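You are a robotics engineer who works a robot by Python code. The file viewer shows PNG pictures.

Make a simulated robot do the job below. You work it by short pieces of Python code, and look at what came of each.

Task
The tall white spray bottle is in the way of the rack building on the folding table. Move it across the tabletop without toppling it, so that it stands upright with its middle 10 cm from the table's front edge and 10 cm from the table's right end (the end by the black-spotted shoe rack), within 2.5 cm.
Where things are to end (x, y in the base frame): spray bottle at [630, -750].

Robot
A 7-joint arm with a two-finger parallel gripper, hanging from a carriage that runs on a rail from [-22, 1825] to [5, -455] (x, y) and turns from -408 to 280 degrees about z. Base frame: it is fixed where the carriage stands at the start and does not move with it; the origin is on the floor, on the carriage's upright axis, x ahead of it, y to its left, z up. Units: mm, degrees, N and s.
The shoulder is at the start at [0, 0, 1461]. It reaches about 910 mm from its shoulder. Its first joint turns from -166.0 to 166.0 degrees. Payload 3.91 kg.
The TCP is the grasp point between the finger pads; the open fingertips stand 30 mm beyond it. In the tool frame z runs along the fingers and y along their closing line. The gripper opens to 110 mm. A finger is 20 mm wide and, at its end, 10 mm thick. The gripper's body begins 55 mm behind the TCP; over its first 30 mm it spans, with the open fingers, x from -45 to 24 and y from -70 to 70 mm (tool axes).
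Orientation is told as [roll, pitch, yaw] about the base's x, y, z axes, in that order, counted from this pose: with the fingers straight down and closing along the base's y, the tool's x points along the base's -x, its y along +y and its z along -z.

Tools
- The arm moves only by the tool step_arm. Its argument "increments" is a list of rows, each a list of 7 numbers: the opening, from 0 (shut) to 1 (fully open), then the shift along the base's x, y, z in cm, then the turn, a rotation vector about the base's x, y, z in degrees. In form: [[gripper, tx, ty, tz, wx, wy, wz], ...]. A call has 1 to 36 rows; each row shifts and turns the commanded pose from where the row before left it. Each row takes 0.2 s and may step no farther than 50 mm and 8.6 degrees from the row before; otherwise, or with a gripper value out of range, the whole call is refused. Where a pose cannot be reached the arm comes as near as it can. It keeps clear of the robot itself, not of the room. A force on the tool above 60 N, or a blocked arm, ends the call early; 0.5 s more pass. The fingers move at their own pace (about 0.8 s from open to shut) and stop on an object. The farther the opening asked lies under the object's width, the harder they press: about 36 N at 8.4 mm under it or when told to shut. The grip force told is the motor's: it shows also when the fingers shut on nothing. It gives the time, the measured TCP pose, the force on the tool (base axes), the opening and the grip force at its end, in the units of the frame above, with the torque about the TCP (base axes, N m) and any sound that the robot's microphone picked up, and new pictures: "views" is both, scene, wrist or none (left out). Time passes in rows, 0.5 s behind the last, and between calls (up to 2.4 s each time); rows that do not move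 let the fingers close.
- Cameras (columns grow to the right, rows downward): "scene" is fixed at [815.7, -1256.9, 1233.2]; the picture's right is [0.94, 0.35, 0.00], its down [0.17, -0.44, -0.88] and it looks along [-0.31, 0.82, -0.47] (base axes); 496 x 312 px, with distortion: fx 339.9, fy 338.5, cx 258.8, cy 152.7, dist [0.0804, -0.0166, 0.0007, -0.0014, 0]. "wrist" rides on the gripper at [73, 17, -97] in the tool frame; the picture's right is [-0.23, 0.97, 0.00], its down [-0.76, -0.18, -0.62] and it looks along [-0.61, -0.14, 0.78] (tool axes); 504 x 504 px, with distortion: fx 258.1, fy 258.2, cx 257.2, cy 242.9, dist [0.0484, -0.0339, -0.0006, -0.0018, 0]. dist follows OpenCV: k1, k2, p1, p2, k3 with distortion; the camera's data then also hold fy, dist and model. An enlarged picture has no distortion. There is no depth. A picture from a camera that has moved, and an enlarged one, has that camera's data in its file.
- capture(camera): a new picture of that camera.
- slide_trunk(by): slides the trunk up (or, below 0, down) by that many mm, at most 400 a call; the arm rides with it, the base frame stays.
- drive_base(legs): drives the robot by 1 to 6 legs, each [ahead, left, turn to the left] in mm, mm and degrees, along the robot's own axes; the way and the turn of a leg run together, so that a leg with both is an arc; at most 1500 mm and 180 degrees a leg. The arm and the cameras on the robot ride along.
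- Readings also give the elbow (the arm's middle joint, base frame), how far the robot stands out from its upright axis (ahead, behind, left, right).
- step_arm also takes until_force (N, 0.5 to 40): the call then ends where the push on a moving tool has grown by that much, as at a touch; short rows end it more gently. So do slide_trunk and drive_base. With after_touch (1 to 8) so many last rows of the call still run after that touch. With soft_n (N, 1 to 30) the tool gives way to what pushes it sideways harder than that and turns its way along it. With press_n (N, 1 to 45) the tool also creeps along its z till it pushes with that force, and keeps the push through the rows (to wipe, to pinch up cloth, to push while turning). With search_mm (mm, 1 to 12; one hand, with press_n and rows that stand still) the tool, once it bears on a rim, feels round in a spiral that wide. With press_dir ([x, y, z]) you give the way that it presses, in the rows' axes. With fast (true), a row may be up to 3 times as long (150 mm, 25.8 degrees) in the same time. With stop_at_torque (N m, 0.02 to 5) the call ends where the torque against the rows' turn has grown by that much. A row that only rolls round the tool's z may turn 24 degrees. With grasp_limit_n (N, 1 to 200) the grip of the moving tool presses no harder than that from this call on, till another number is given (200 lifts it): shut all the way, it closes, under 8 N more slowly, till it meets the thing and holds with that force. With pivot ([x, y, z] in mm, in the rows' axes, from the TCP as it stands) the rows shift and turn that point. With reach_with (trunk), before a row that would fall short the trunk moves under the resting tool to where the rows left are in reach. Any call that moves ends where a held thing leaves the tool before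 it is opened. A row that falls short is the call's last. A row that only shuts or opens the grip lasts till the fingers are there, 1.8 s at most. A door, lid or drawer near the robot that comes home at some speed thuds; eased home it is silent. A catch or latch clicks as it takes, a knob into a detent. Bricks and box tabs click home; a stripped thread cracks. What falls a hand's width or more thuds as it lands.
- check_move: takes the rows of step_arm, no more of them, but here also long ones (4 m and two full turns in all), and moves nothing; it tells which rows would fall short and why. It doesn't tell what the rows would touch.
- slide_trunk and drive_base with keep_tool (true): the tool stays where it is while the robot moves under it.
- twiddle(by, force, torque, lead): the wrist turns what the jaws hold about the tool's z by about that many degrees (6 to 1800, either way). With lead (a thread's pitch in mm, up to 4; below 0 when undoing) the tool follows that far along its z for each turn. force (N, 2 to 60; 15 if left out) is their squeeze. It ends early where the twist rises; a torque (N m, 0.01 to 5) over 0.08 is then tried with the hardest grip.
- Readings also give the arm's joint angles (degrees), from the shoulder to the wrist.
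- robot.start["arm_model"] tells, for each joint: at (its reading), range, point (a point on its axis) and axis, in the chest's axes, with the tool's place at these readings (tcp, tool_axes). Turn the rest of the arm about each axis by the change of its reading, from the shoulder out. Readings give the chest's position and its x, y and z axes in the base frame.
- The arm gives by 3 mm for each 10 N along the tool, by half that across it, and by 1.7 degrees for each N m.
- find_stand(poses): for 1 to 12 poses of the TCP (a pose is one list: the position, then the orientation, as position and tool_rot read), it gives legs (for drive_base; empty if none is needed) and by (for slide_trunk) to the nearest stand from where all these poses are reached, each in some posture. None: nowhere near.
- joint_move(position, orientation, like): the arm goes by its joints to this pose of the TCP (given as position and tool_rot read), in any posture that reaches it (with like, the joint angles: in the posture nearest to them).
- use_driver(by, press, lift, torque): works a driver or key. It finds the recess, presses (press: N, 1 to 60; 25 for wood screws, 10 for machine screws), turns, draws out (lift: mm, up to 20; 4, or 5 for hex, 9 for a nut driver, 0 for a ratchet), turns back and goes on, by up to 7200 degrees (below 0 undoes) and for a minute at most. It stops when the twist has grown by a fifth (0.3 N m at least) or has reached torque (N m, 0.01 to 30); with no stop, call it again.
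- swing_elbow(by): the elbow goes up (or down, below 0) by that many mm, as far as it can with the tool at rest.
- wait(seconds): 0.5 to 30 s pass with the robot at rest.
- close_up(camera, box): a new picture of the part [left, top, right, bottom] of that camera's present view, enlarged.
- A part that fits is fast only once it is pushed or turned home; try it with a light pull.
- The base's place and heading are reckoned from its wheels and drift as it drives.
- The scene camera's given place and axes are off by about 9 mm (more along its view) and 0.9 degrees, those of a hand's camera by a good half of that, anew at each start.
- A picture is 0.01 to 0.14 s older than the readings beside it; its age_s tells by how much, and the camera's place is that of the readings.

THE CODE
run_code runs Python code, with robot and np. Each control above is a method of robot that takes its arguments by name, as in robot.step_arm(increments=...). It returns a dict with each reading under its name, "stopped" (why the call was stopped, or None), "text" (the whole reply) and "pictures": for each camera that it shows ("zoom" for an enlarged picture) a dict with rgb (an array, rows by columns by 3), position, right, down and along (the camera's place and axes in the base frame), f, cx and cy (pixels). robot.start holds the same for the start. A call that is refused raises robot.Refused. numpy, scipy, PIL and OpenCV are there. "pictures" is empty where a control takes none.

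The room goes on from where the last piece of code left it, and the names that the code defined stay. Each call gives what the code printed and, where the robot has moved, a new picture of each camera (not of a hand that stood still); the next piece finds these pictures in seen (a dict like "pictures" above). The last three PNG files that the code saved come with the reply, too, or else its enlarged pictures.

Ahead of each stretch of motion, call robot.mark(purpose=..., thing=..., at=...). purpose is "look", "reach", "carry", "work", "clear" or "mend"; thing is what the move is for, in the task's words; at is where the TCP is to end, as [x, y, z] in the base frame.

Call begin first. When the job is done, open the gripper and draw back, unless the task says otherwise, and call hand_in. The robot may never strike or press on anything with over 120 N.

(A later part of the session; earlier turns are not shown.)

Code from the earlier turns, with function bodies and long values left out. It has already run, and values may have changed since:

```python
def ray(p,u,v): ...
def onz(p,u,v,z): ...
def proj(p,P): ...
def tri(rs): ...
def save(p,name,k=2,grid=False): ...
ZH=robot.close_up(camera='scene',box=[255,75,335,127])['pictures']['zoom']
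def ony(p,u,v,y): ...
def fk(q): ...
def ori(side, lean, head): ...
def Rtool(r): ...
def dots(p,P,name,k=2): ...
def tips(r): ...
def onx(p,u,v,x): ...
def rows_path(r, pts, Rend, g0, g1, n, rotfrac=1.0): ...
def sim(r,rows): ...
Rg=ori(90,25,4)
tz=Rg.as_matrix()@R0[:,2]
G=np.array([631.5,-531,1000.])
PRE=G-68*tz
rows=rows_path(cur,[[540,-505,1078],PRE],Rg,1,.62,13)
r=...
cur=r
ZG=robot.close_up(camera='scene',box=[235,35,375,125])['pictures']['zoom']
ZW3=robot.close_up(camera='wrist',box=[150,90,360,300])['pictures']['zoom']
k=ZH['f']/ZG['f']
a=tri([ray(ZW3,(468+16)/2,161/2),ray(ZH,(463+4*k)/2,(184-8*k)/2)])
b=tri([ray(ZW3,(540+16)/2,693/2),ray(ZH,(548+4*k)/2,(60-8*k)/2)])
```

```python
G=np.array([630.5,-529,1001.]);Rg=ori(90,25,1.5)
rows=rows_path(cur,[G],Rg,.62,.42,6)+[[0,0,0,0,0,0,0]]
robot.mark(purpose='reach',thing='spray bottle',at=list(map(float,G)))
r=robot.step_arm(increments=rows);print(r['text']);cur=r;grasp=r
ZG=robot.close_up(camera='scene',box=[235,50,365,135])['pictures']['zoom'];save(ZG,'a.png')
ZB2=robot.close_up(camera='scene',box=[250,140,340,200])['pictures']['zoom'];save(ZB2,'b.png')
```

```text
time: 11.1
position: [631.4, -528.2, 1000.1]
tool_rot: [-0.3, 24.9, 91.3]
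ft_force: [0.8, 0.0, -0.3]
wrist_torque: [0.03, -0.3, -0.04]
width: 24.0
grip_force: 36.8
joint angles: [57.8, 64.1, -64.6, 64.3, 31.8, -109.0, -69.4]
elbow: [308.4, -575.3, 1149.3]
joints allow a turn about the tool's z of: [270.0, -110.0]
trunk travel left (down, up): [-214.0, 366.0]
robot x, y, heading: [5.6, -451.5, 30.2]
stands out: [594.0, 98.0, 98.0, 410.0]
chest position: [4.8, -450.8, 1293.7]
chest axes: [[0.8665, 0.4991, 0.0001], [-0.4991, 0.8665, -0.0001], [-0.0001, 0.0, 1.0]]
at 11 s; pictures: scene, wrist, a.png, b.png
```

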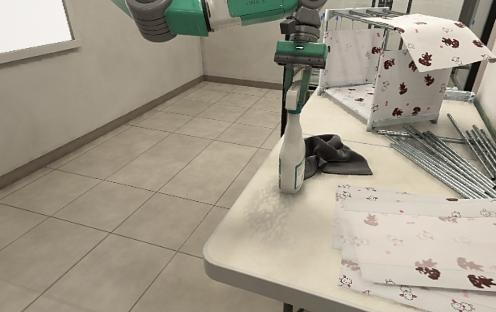

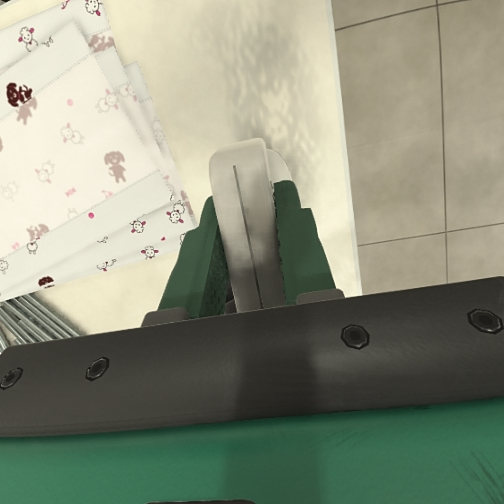

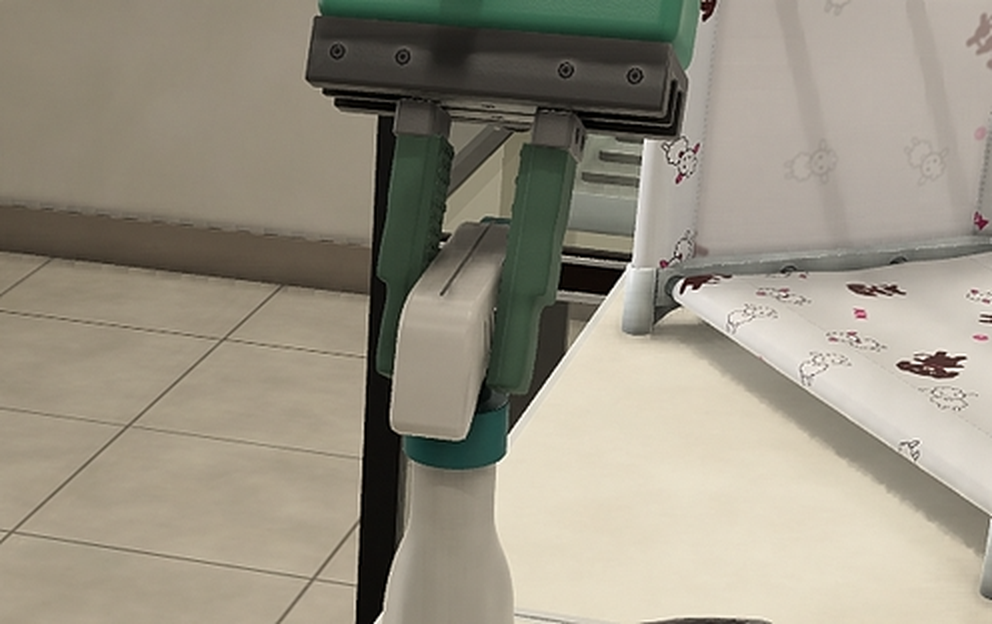

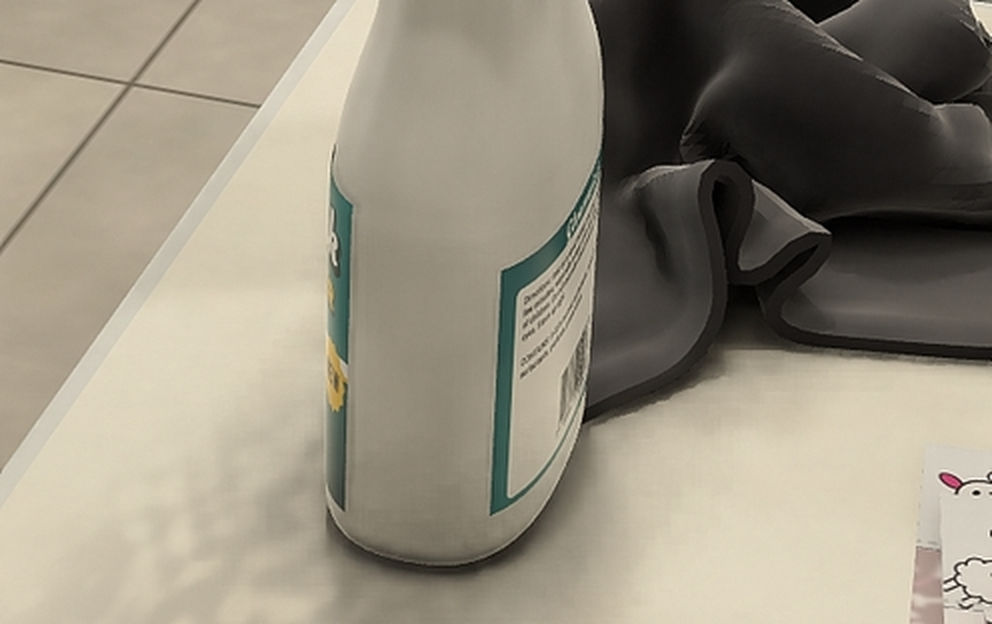

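```python
D=np.array([628.5,-746,1000.])
robot.mark(purpose='carry',thing='spray bottle',at=list(map(float,D)))
r=robot.step_arm(increments=rows_path(cur,[np.array(cur['position'])+[0,-4,28]],None,0,0,4));print(r['text']);cur=r
if not r['stopped'] and r['width']>21 and r['ft_force'][2]<-1.5:
    rows=rows_path(cur,[[629,-735,1034],D+[0,0,13]],None,0,0,13)
    r=robot.step_arm(increments=rows);print(r['text']);cur=r
ZG=robot.close_up(camera='scene',box=[150,85,400,300])['pictures']['zoom'];save(ZG,'a.png',3)
```

```text
time: 12.4
position: [629.5, -531.4, 1029.2]
tool_rot: [0.3, 24.8, 91.5]
ft_force: [0.8, -0.6, -8.4]
wrist_torque: [-0.01, 0.0, -0.03]
width: 23.9
grip_force: 36.1
joint angles: [58.2, 66.0, -63.4, 65.7, 32.7, -111.9, -70.5]
elbow: [314.7, -578.0, 1161.2]
joints allow a turn about the tool's z of: [250.0, -110.0]
trunk travel left (down, up): [-214.0, 366.0]
robot x, y, heading: [5.6, -451.5, 30.2]
stands out: [593.0, 98.0, 98.0, 413.0]
chest position: [4.2, -450.7, 1293.7]
chest axes: [[0.8665, 0.4991, -0.0004], [-0.4991, 0.8665, 0.0003], [0.0005, -0.0001, 1.0]]
time: 15.9
position: [630.0, -746.6, 1012.7]
tool_rot: [0.3, 24.8, 91.4]
ft_force: [-0.4, -0.5, -8.4]
wrist_torque: [-0.03, 0.01, 0.02]
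width: 23.9
grip_force: 36.0
joint angles: [71.0, 69.8, -64.0, 50.7, 32.8, -96.2, -90.8]
elbow: [283.0, -650.6, 1186.2]
joints allow a turn about the tool's z of: [290.0, -90.0]
trunk travel left (down, up): [-214.0, 366.0]
robot x, y, heading: [5.6, -451.5, 30.2]
stands out: [494.0, 94.0, 94.0, 599.0]
chest position: [4.7, -450.9, 1291.7]
chest axes: [[0.8665, 0.4991, -0.0004], [-0.4991, 0.8665, 0.0005], [0.0006, -0.0003, 1.0]]
at 16 s; pictures: scene, wrist, a.png
```

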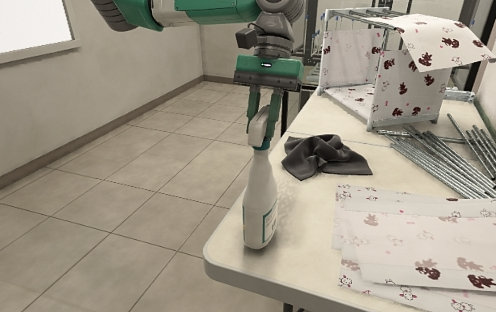

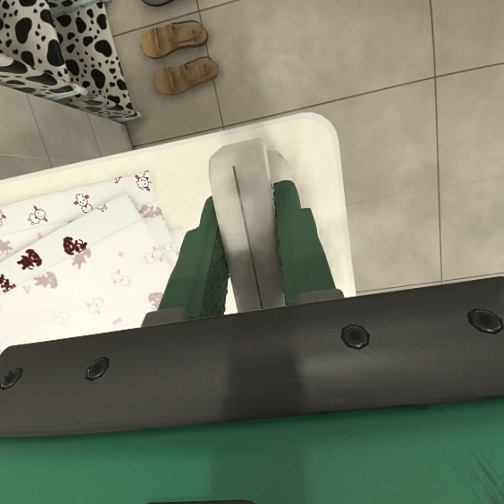

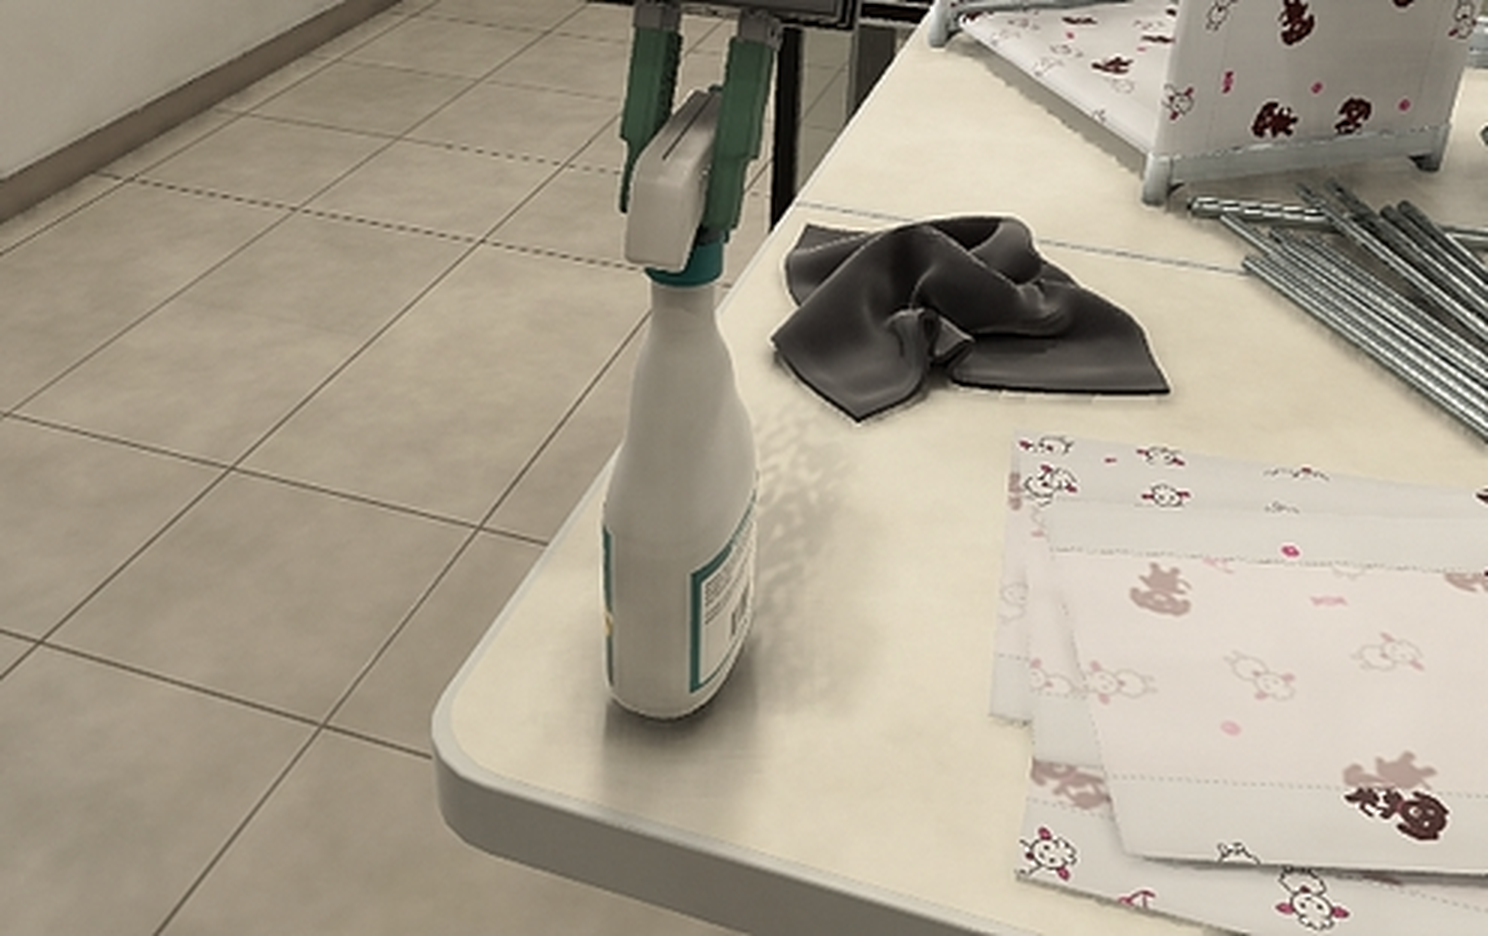

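```python
W3=seen['wrist']
for z in (738,741):
  print([onz(W3,u+1.3,v,z) for u,v in [(343,170),(354,280),(280,115),(100,157)]])
print([onz(ZG,u/3,v/3,738) for u,v in [(455,678),(600,478),(520,797),(980,930)]], onz(ZG,662/3,718/3,753))
```

```text
[array([ 525.9, -766. ,  738. ]), array([ 526.7, -596.9,  738. ]), array([ 602. , -854.7,  738. ]), array([ 878.2, -851. ,  738. ])]
[array([ 526.6, -766.1,  741. ]), array([ 527.4, -598.2,  741. ]), array([ 602.1, -854. ,  741. ]), array([ 876.2, -850.4,  741. ])]
[array([ 526.7, -788.8,  738. ]), array([ 526.2, -612.8,  738. ]), array([ 588.1, -844.5,  738. ]), array([ 787.1, -841.9,  738. ])] [ 634.2 -793.   753. ]
at 16 s; pictures: none, as the robot has not moved
```

```python
robot.mark(purpose='carry',thing='spray bottle',at=[629,-746.5,1000])
r=robot.step_arm(increments=[[0,-.05,0,-.45,0,0,0],[0,-.05,0,-.4,0,0,0]]+[[0,0,0,-.15,0,0,0]]*7,until_force=6);print(r['text']);cur=r
ZG=robot.close_up(camera='scene',box=[200,175,320,270])['pictures']['zoom'];save(ZG,'a.png',2)
```

```text
time: 18.0
position: [629.5, -745.9, 1001.3]
tool_rot: [0.3, 25.1, 91.5]
ft_force: [0.4, 0.7, -4.9]
wrist_torque: [-0.02, -0.01, 0.03]
width: 23.9
grip_force: 36.4
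joint angles: [70.9, 68.8, -64.2, 50.5, 32.2, -95.3, -90.5]
elbow: [282.9, -645.2, 1175.4]
joints allow a turn about the tool's z of: [290.0, -90.0]
trunk travel left (down, up): [-214.0, 366.0]
robot x, y, heading: [5.6, -451.5, 30.2]
stands out: [494.0, 94.0, 94.0, 598.0]
chest position: [4.8, -450.9, 1291.7]
chest axes: [[0.8665, 0.4991, -0.0002], [-0.4991, 0.8665, 0.0004], [0.0004, -0.0002, 1.0]]
stopped in row 8: the force on the tool changed by as much as was asked; the commanded pose now lies on the row's line, as far along as the tool got
at 18 s; pictures: scene, wrist, a.png
```

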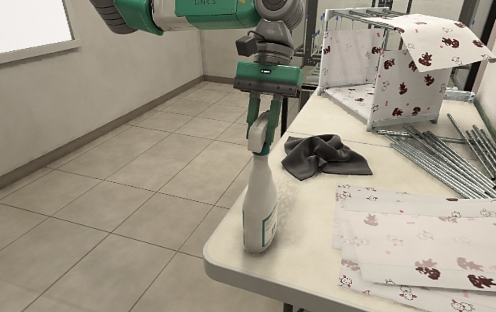

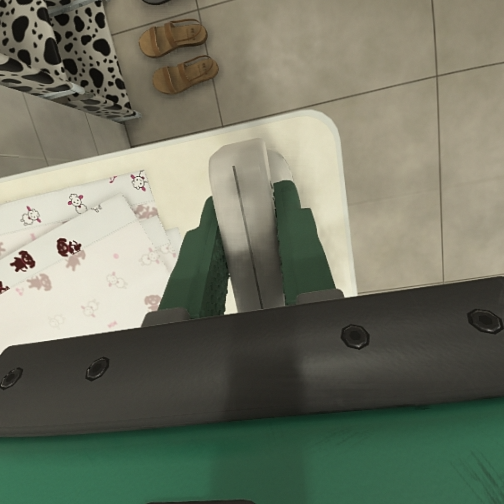

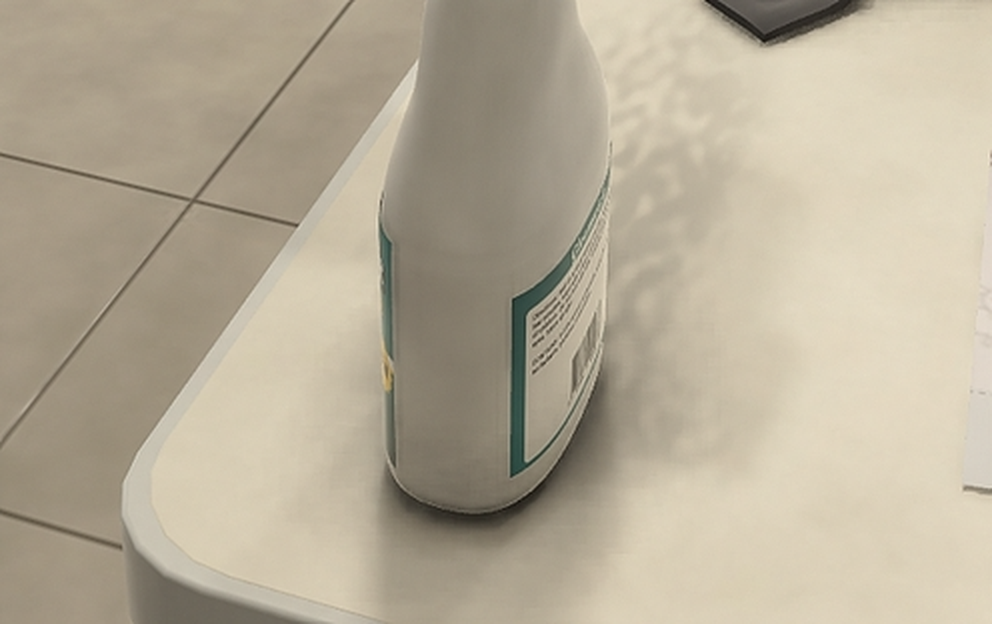

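```python
r=robot.step_arm(increments=[[0,0,0,-.15,0,0,0]]);print(r['position'],r['ft_force']);cur=r
p=np.array(cur['position']);tz=Rtool(cur)[:,2]
E=p-125*tz
rows=[[.6,0,0,0,0,0,0]]+rows_path(cur,[E],None,.6,1,7)
c=robot.check_move(increments=rows)['text'];print(c)
if r['ft_force'][2]>-3.5 and 'every row' in c:
    robot.mark(purpose='clear',thing='spray bottle',at=list(map(float,E)))
    r=robot.step_arm(increments=rows);print(r['text']);cur=r
ZG=robot.close_up(camera='scene',box=[150,85,400,300])['pictures']['zoom'];save(ZG,'a.png',3)
ZW4=robot.close_up(camera='wrist',box=[150,40,370,260])['pictures']['zoom'];save(ZW4,'b.png')
```

```text
[629.9, -746.2, 1000.9] [-0.9, 0.7, -3.3]
every row is in reach
time: 22.4
position: [628.7, -693.8, 1111.6]
tool_rot: [0.5, 24.9, 91.8]
ft_force: [-0.1, -0.2, -0.3]
wrist_torque: [-0.02, 0.0, -0.01]
width: 110.1
grip_force: 0.1
joint angles: [69.5, 74.7, -59.9, 60.6, 34.6, -110.3, -87.7]
elbow: [293.7, -648.4, 1214.3]
joints allow a turn about the tool's z of: [290.0, -90.0]
trunk travel left (down, up): [-213.0, 367.0]
robot x, y, heading: [5.6, -451.5, 30.2]
stands out: [519.0, 94.0, 94.0, 571.0]
chest position: [5.2, -451.2, 1291.7]
chest axes: [[0.8665, 0.4991, -0.0001], [-0.4991, 0.8665, 0.0], [0.0001, 0.0, 1.0]]
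at 22 s; pictures: scene, wrist, a.png, b.png
```

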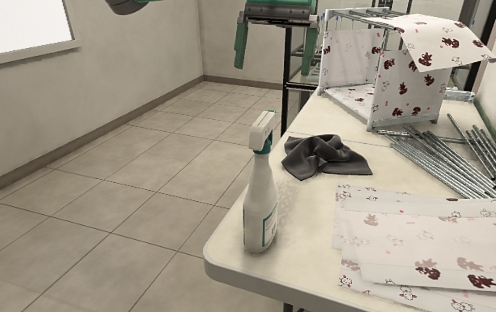

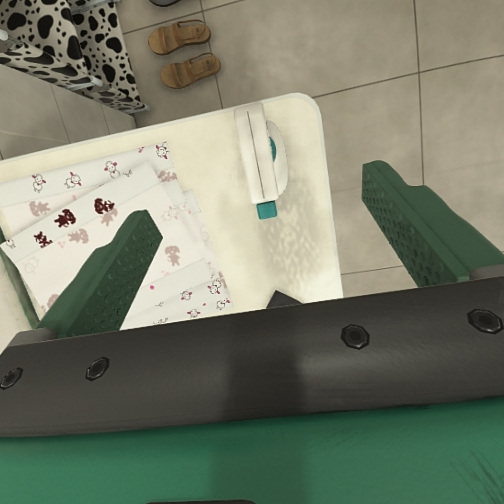

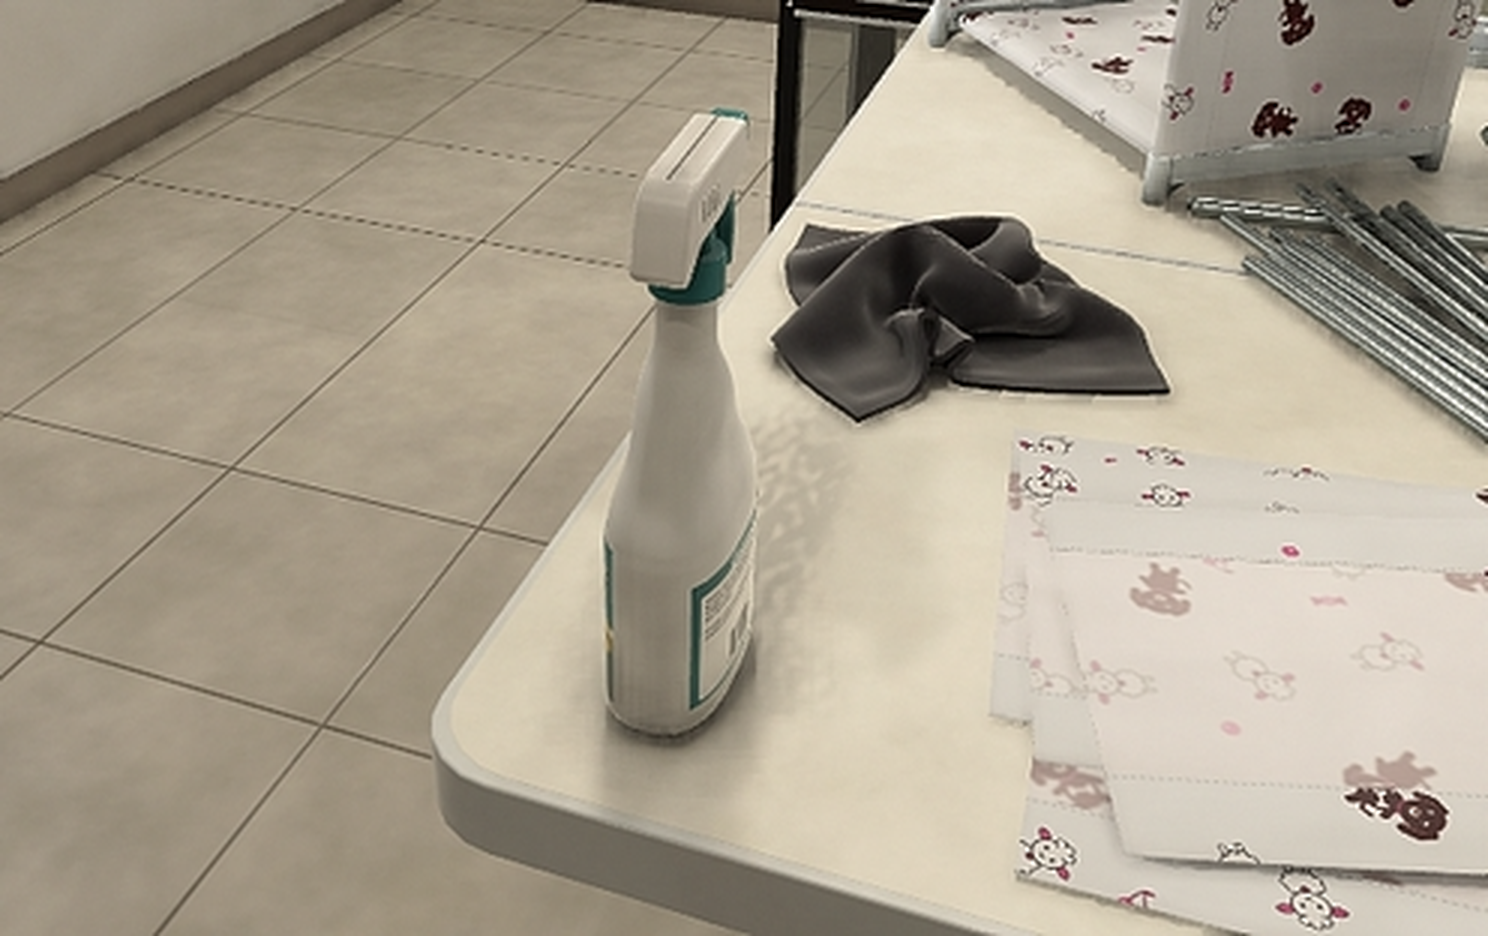

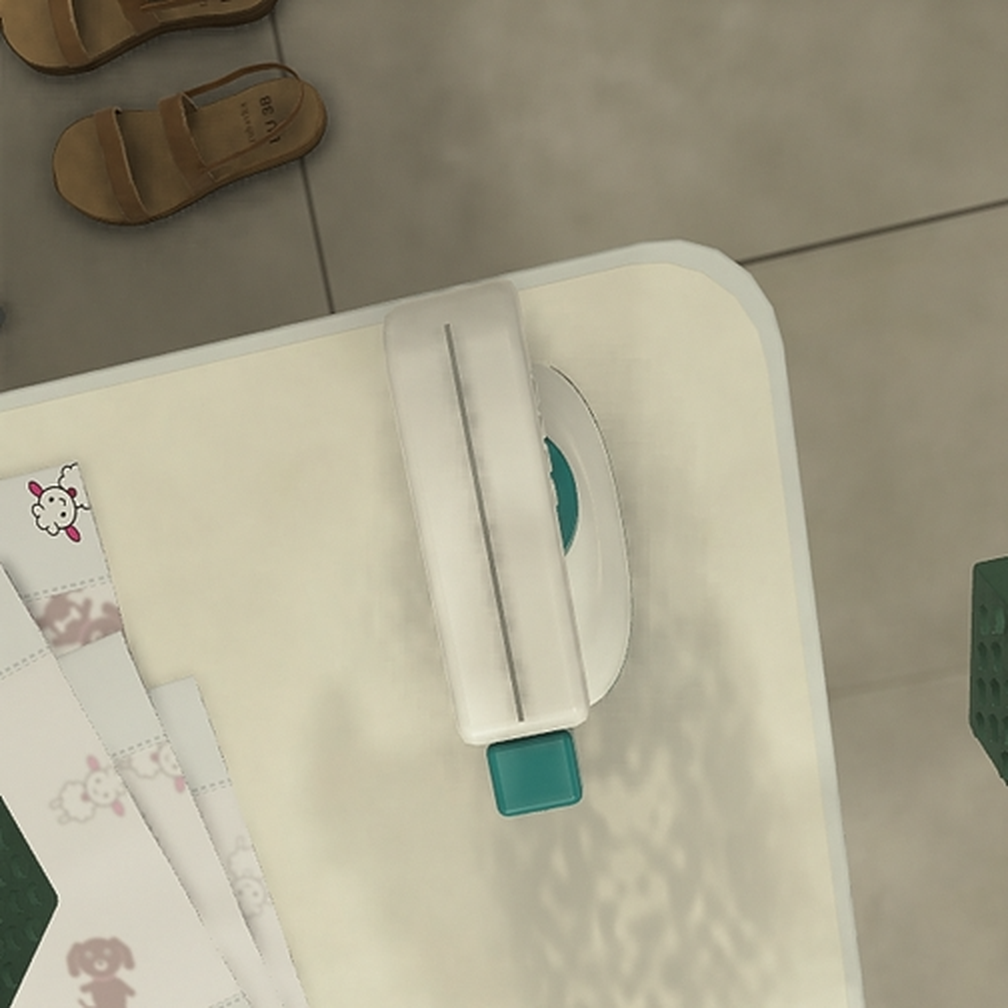

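```python
a2=onz(ZW4,(448+13)/2,324/2,1007);b2=onz(ZW4,(521+13)/2,721/2,1011)
C=a2+(b2-a2)*(562.3-533)/(562.3-492.5)
f=onz(ZW4,(806+12)/2,510/2,738);e=onz(ZW4,(550+12)/2,262/2,738)
print(a2,b2,'axis',C,'from front',C[0]-f[0],'from end',C[1]-e[1])
print(tri([ray(ZW4,(448+13)/2,324/2),ray(ZG,667/3,180/3)]))
```

```text
[ 629.4 -772.5 1007. ] [ 628.3 -703.5 1011. ] axis [ 628.9 -743.5 1008.7] from front 104.81279938197224 from end 107.55436740897835
(array([ 629.5, -772.7, 1005.9]), [0.0011337622053697888, 0.0011337622056685568])
at 22 s; pictures: none, as the robot has not moved
```

Request:
hand_in()

```text
Handed in.
```

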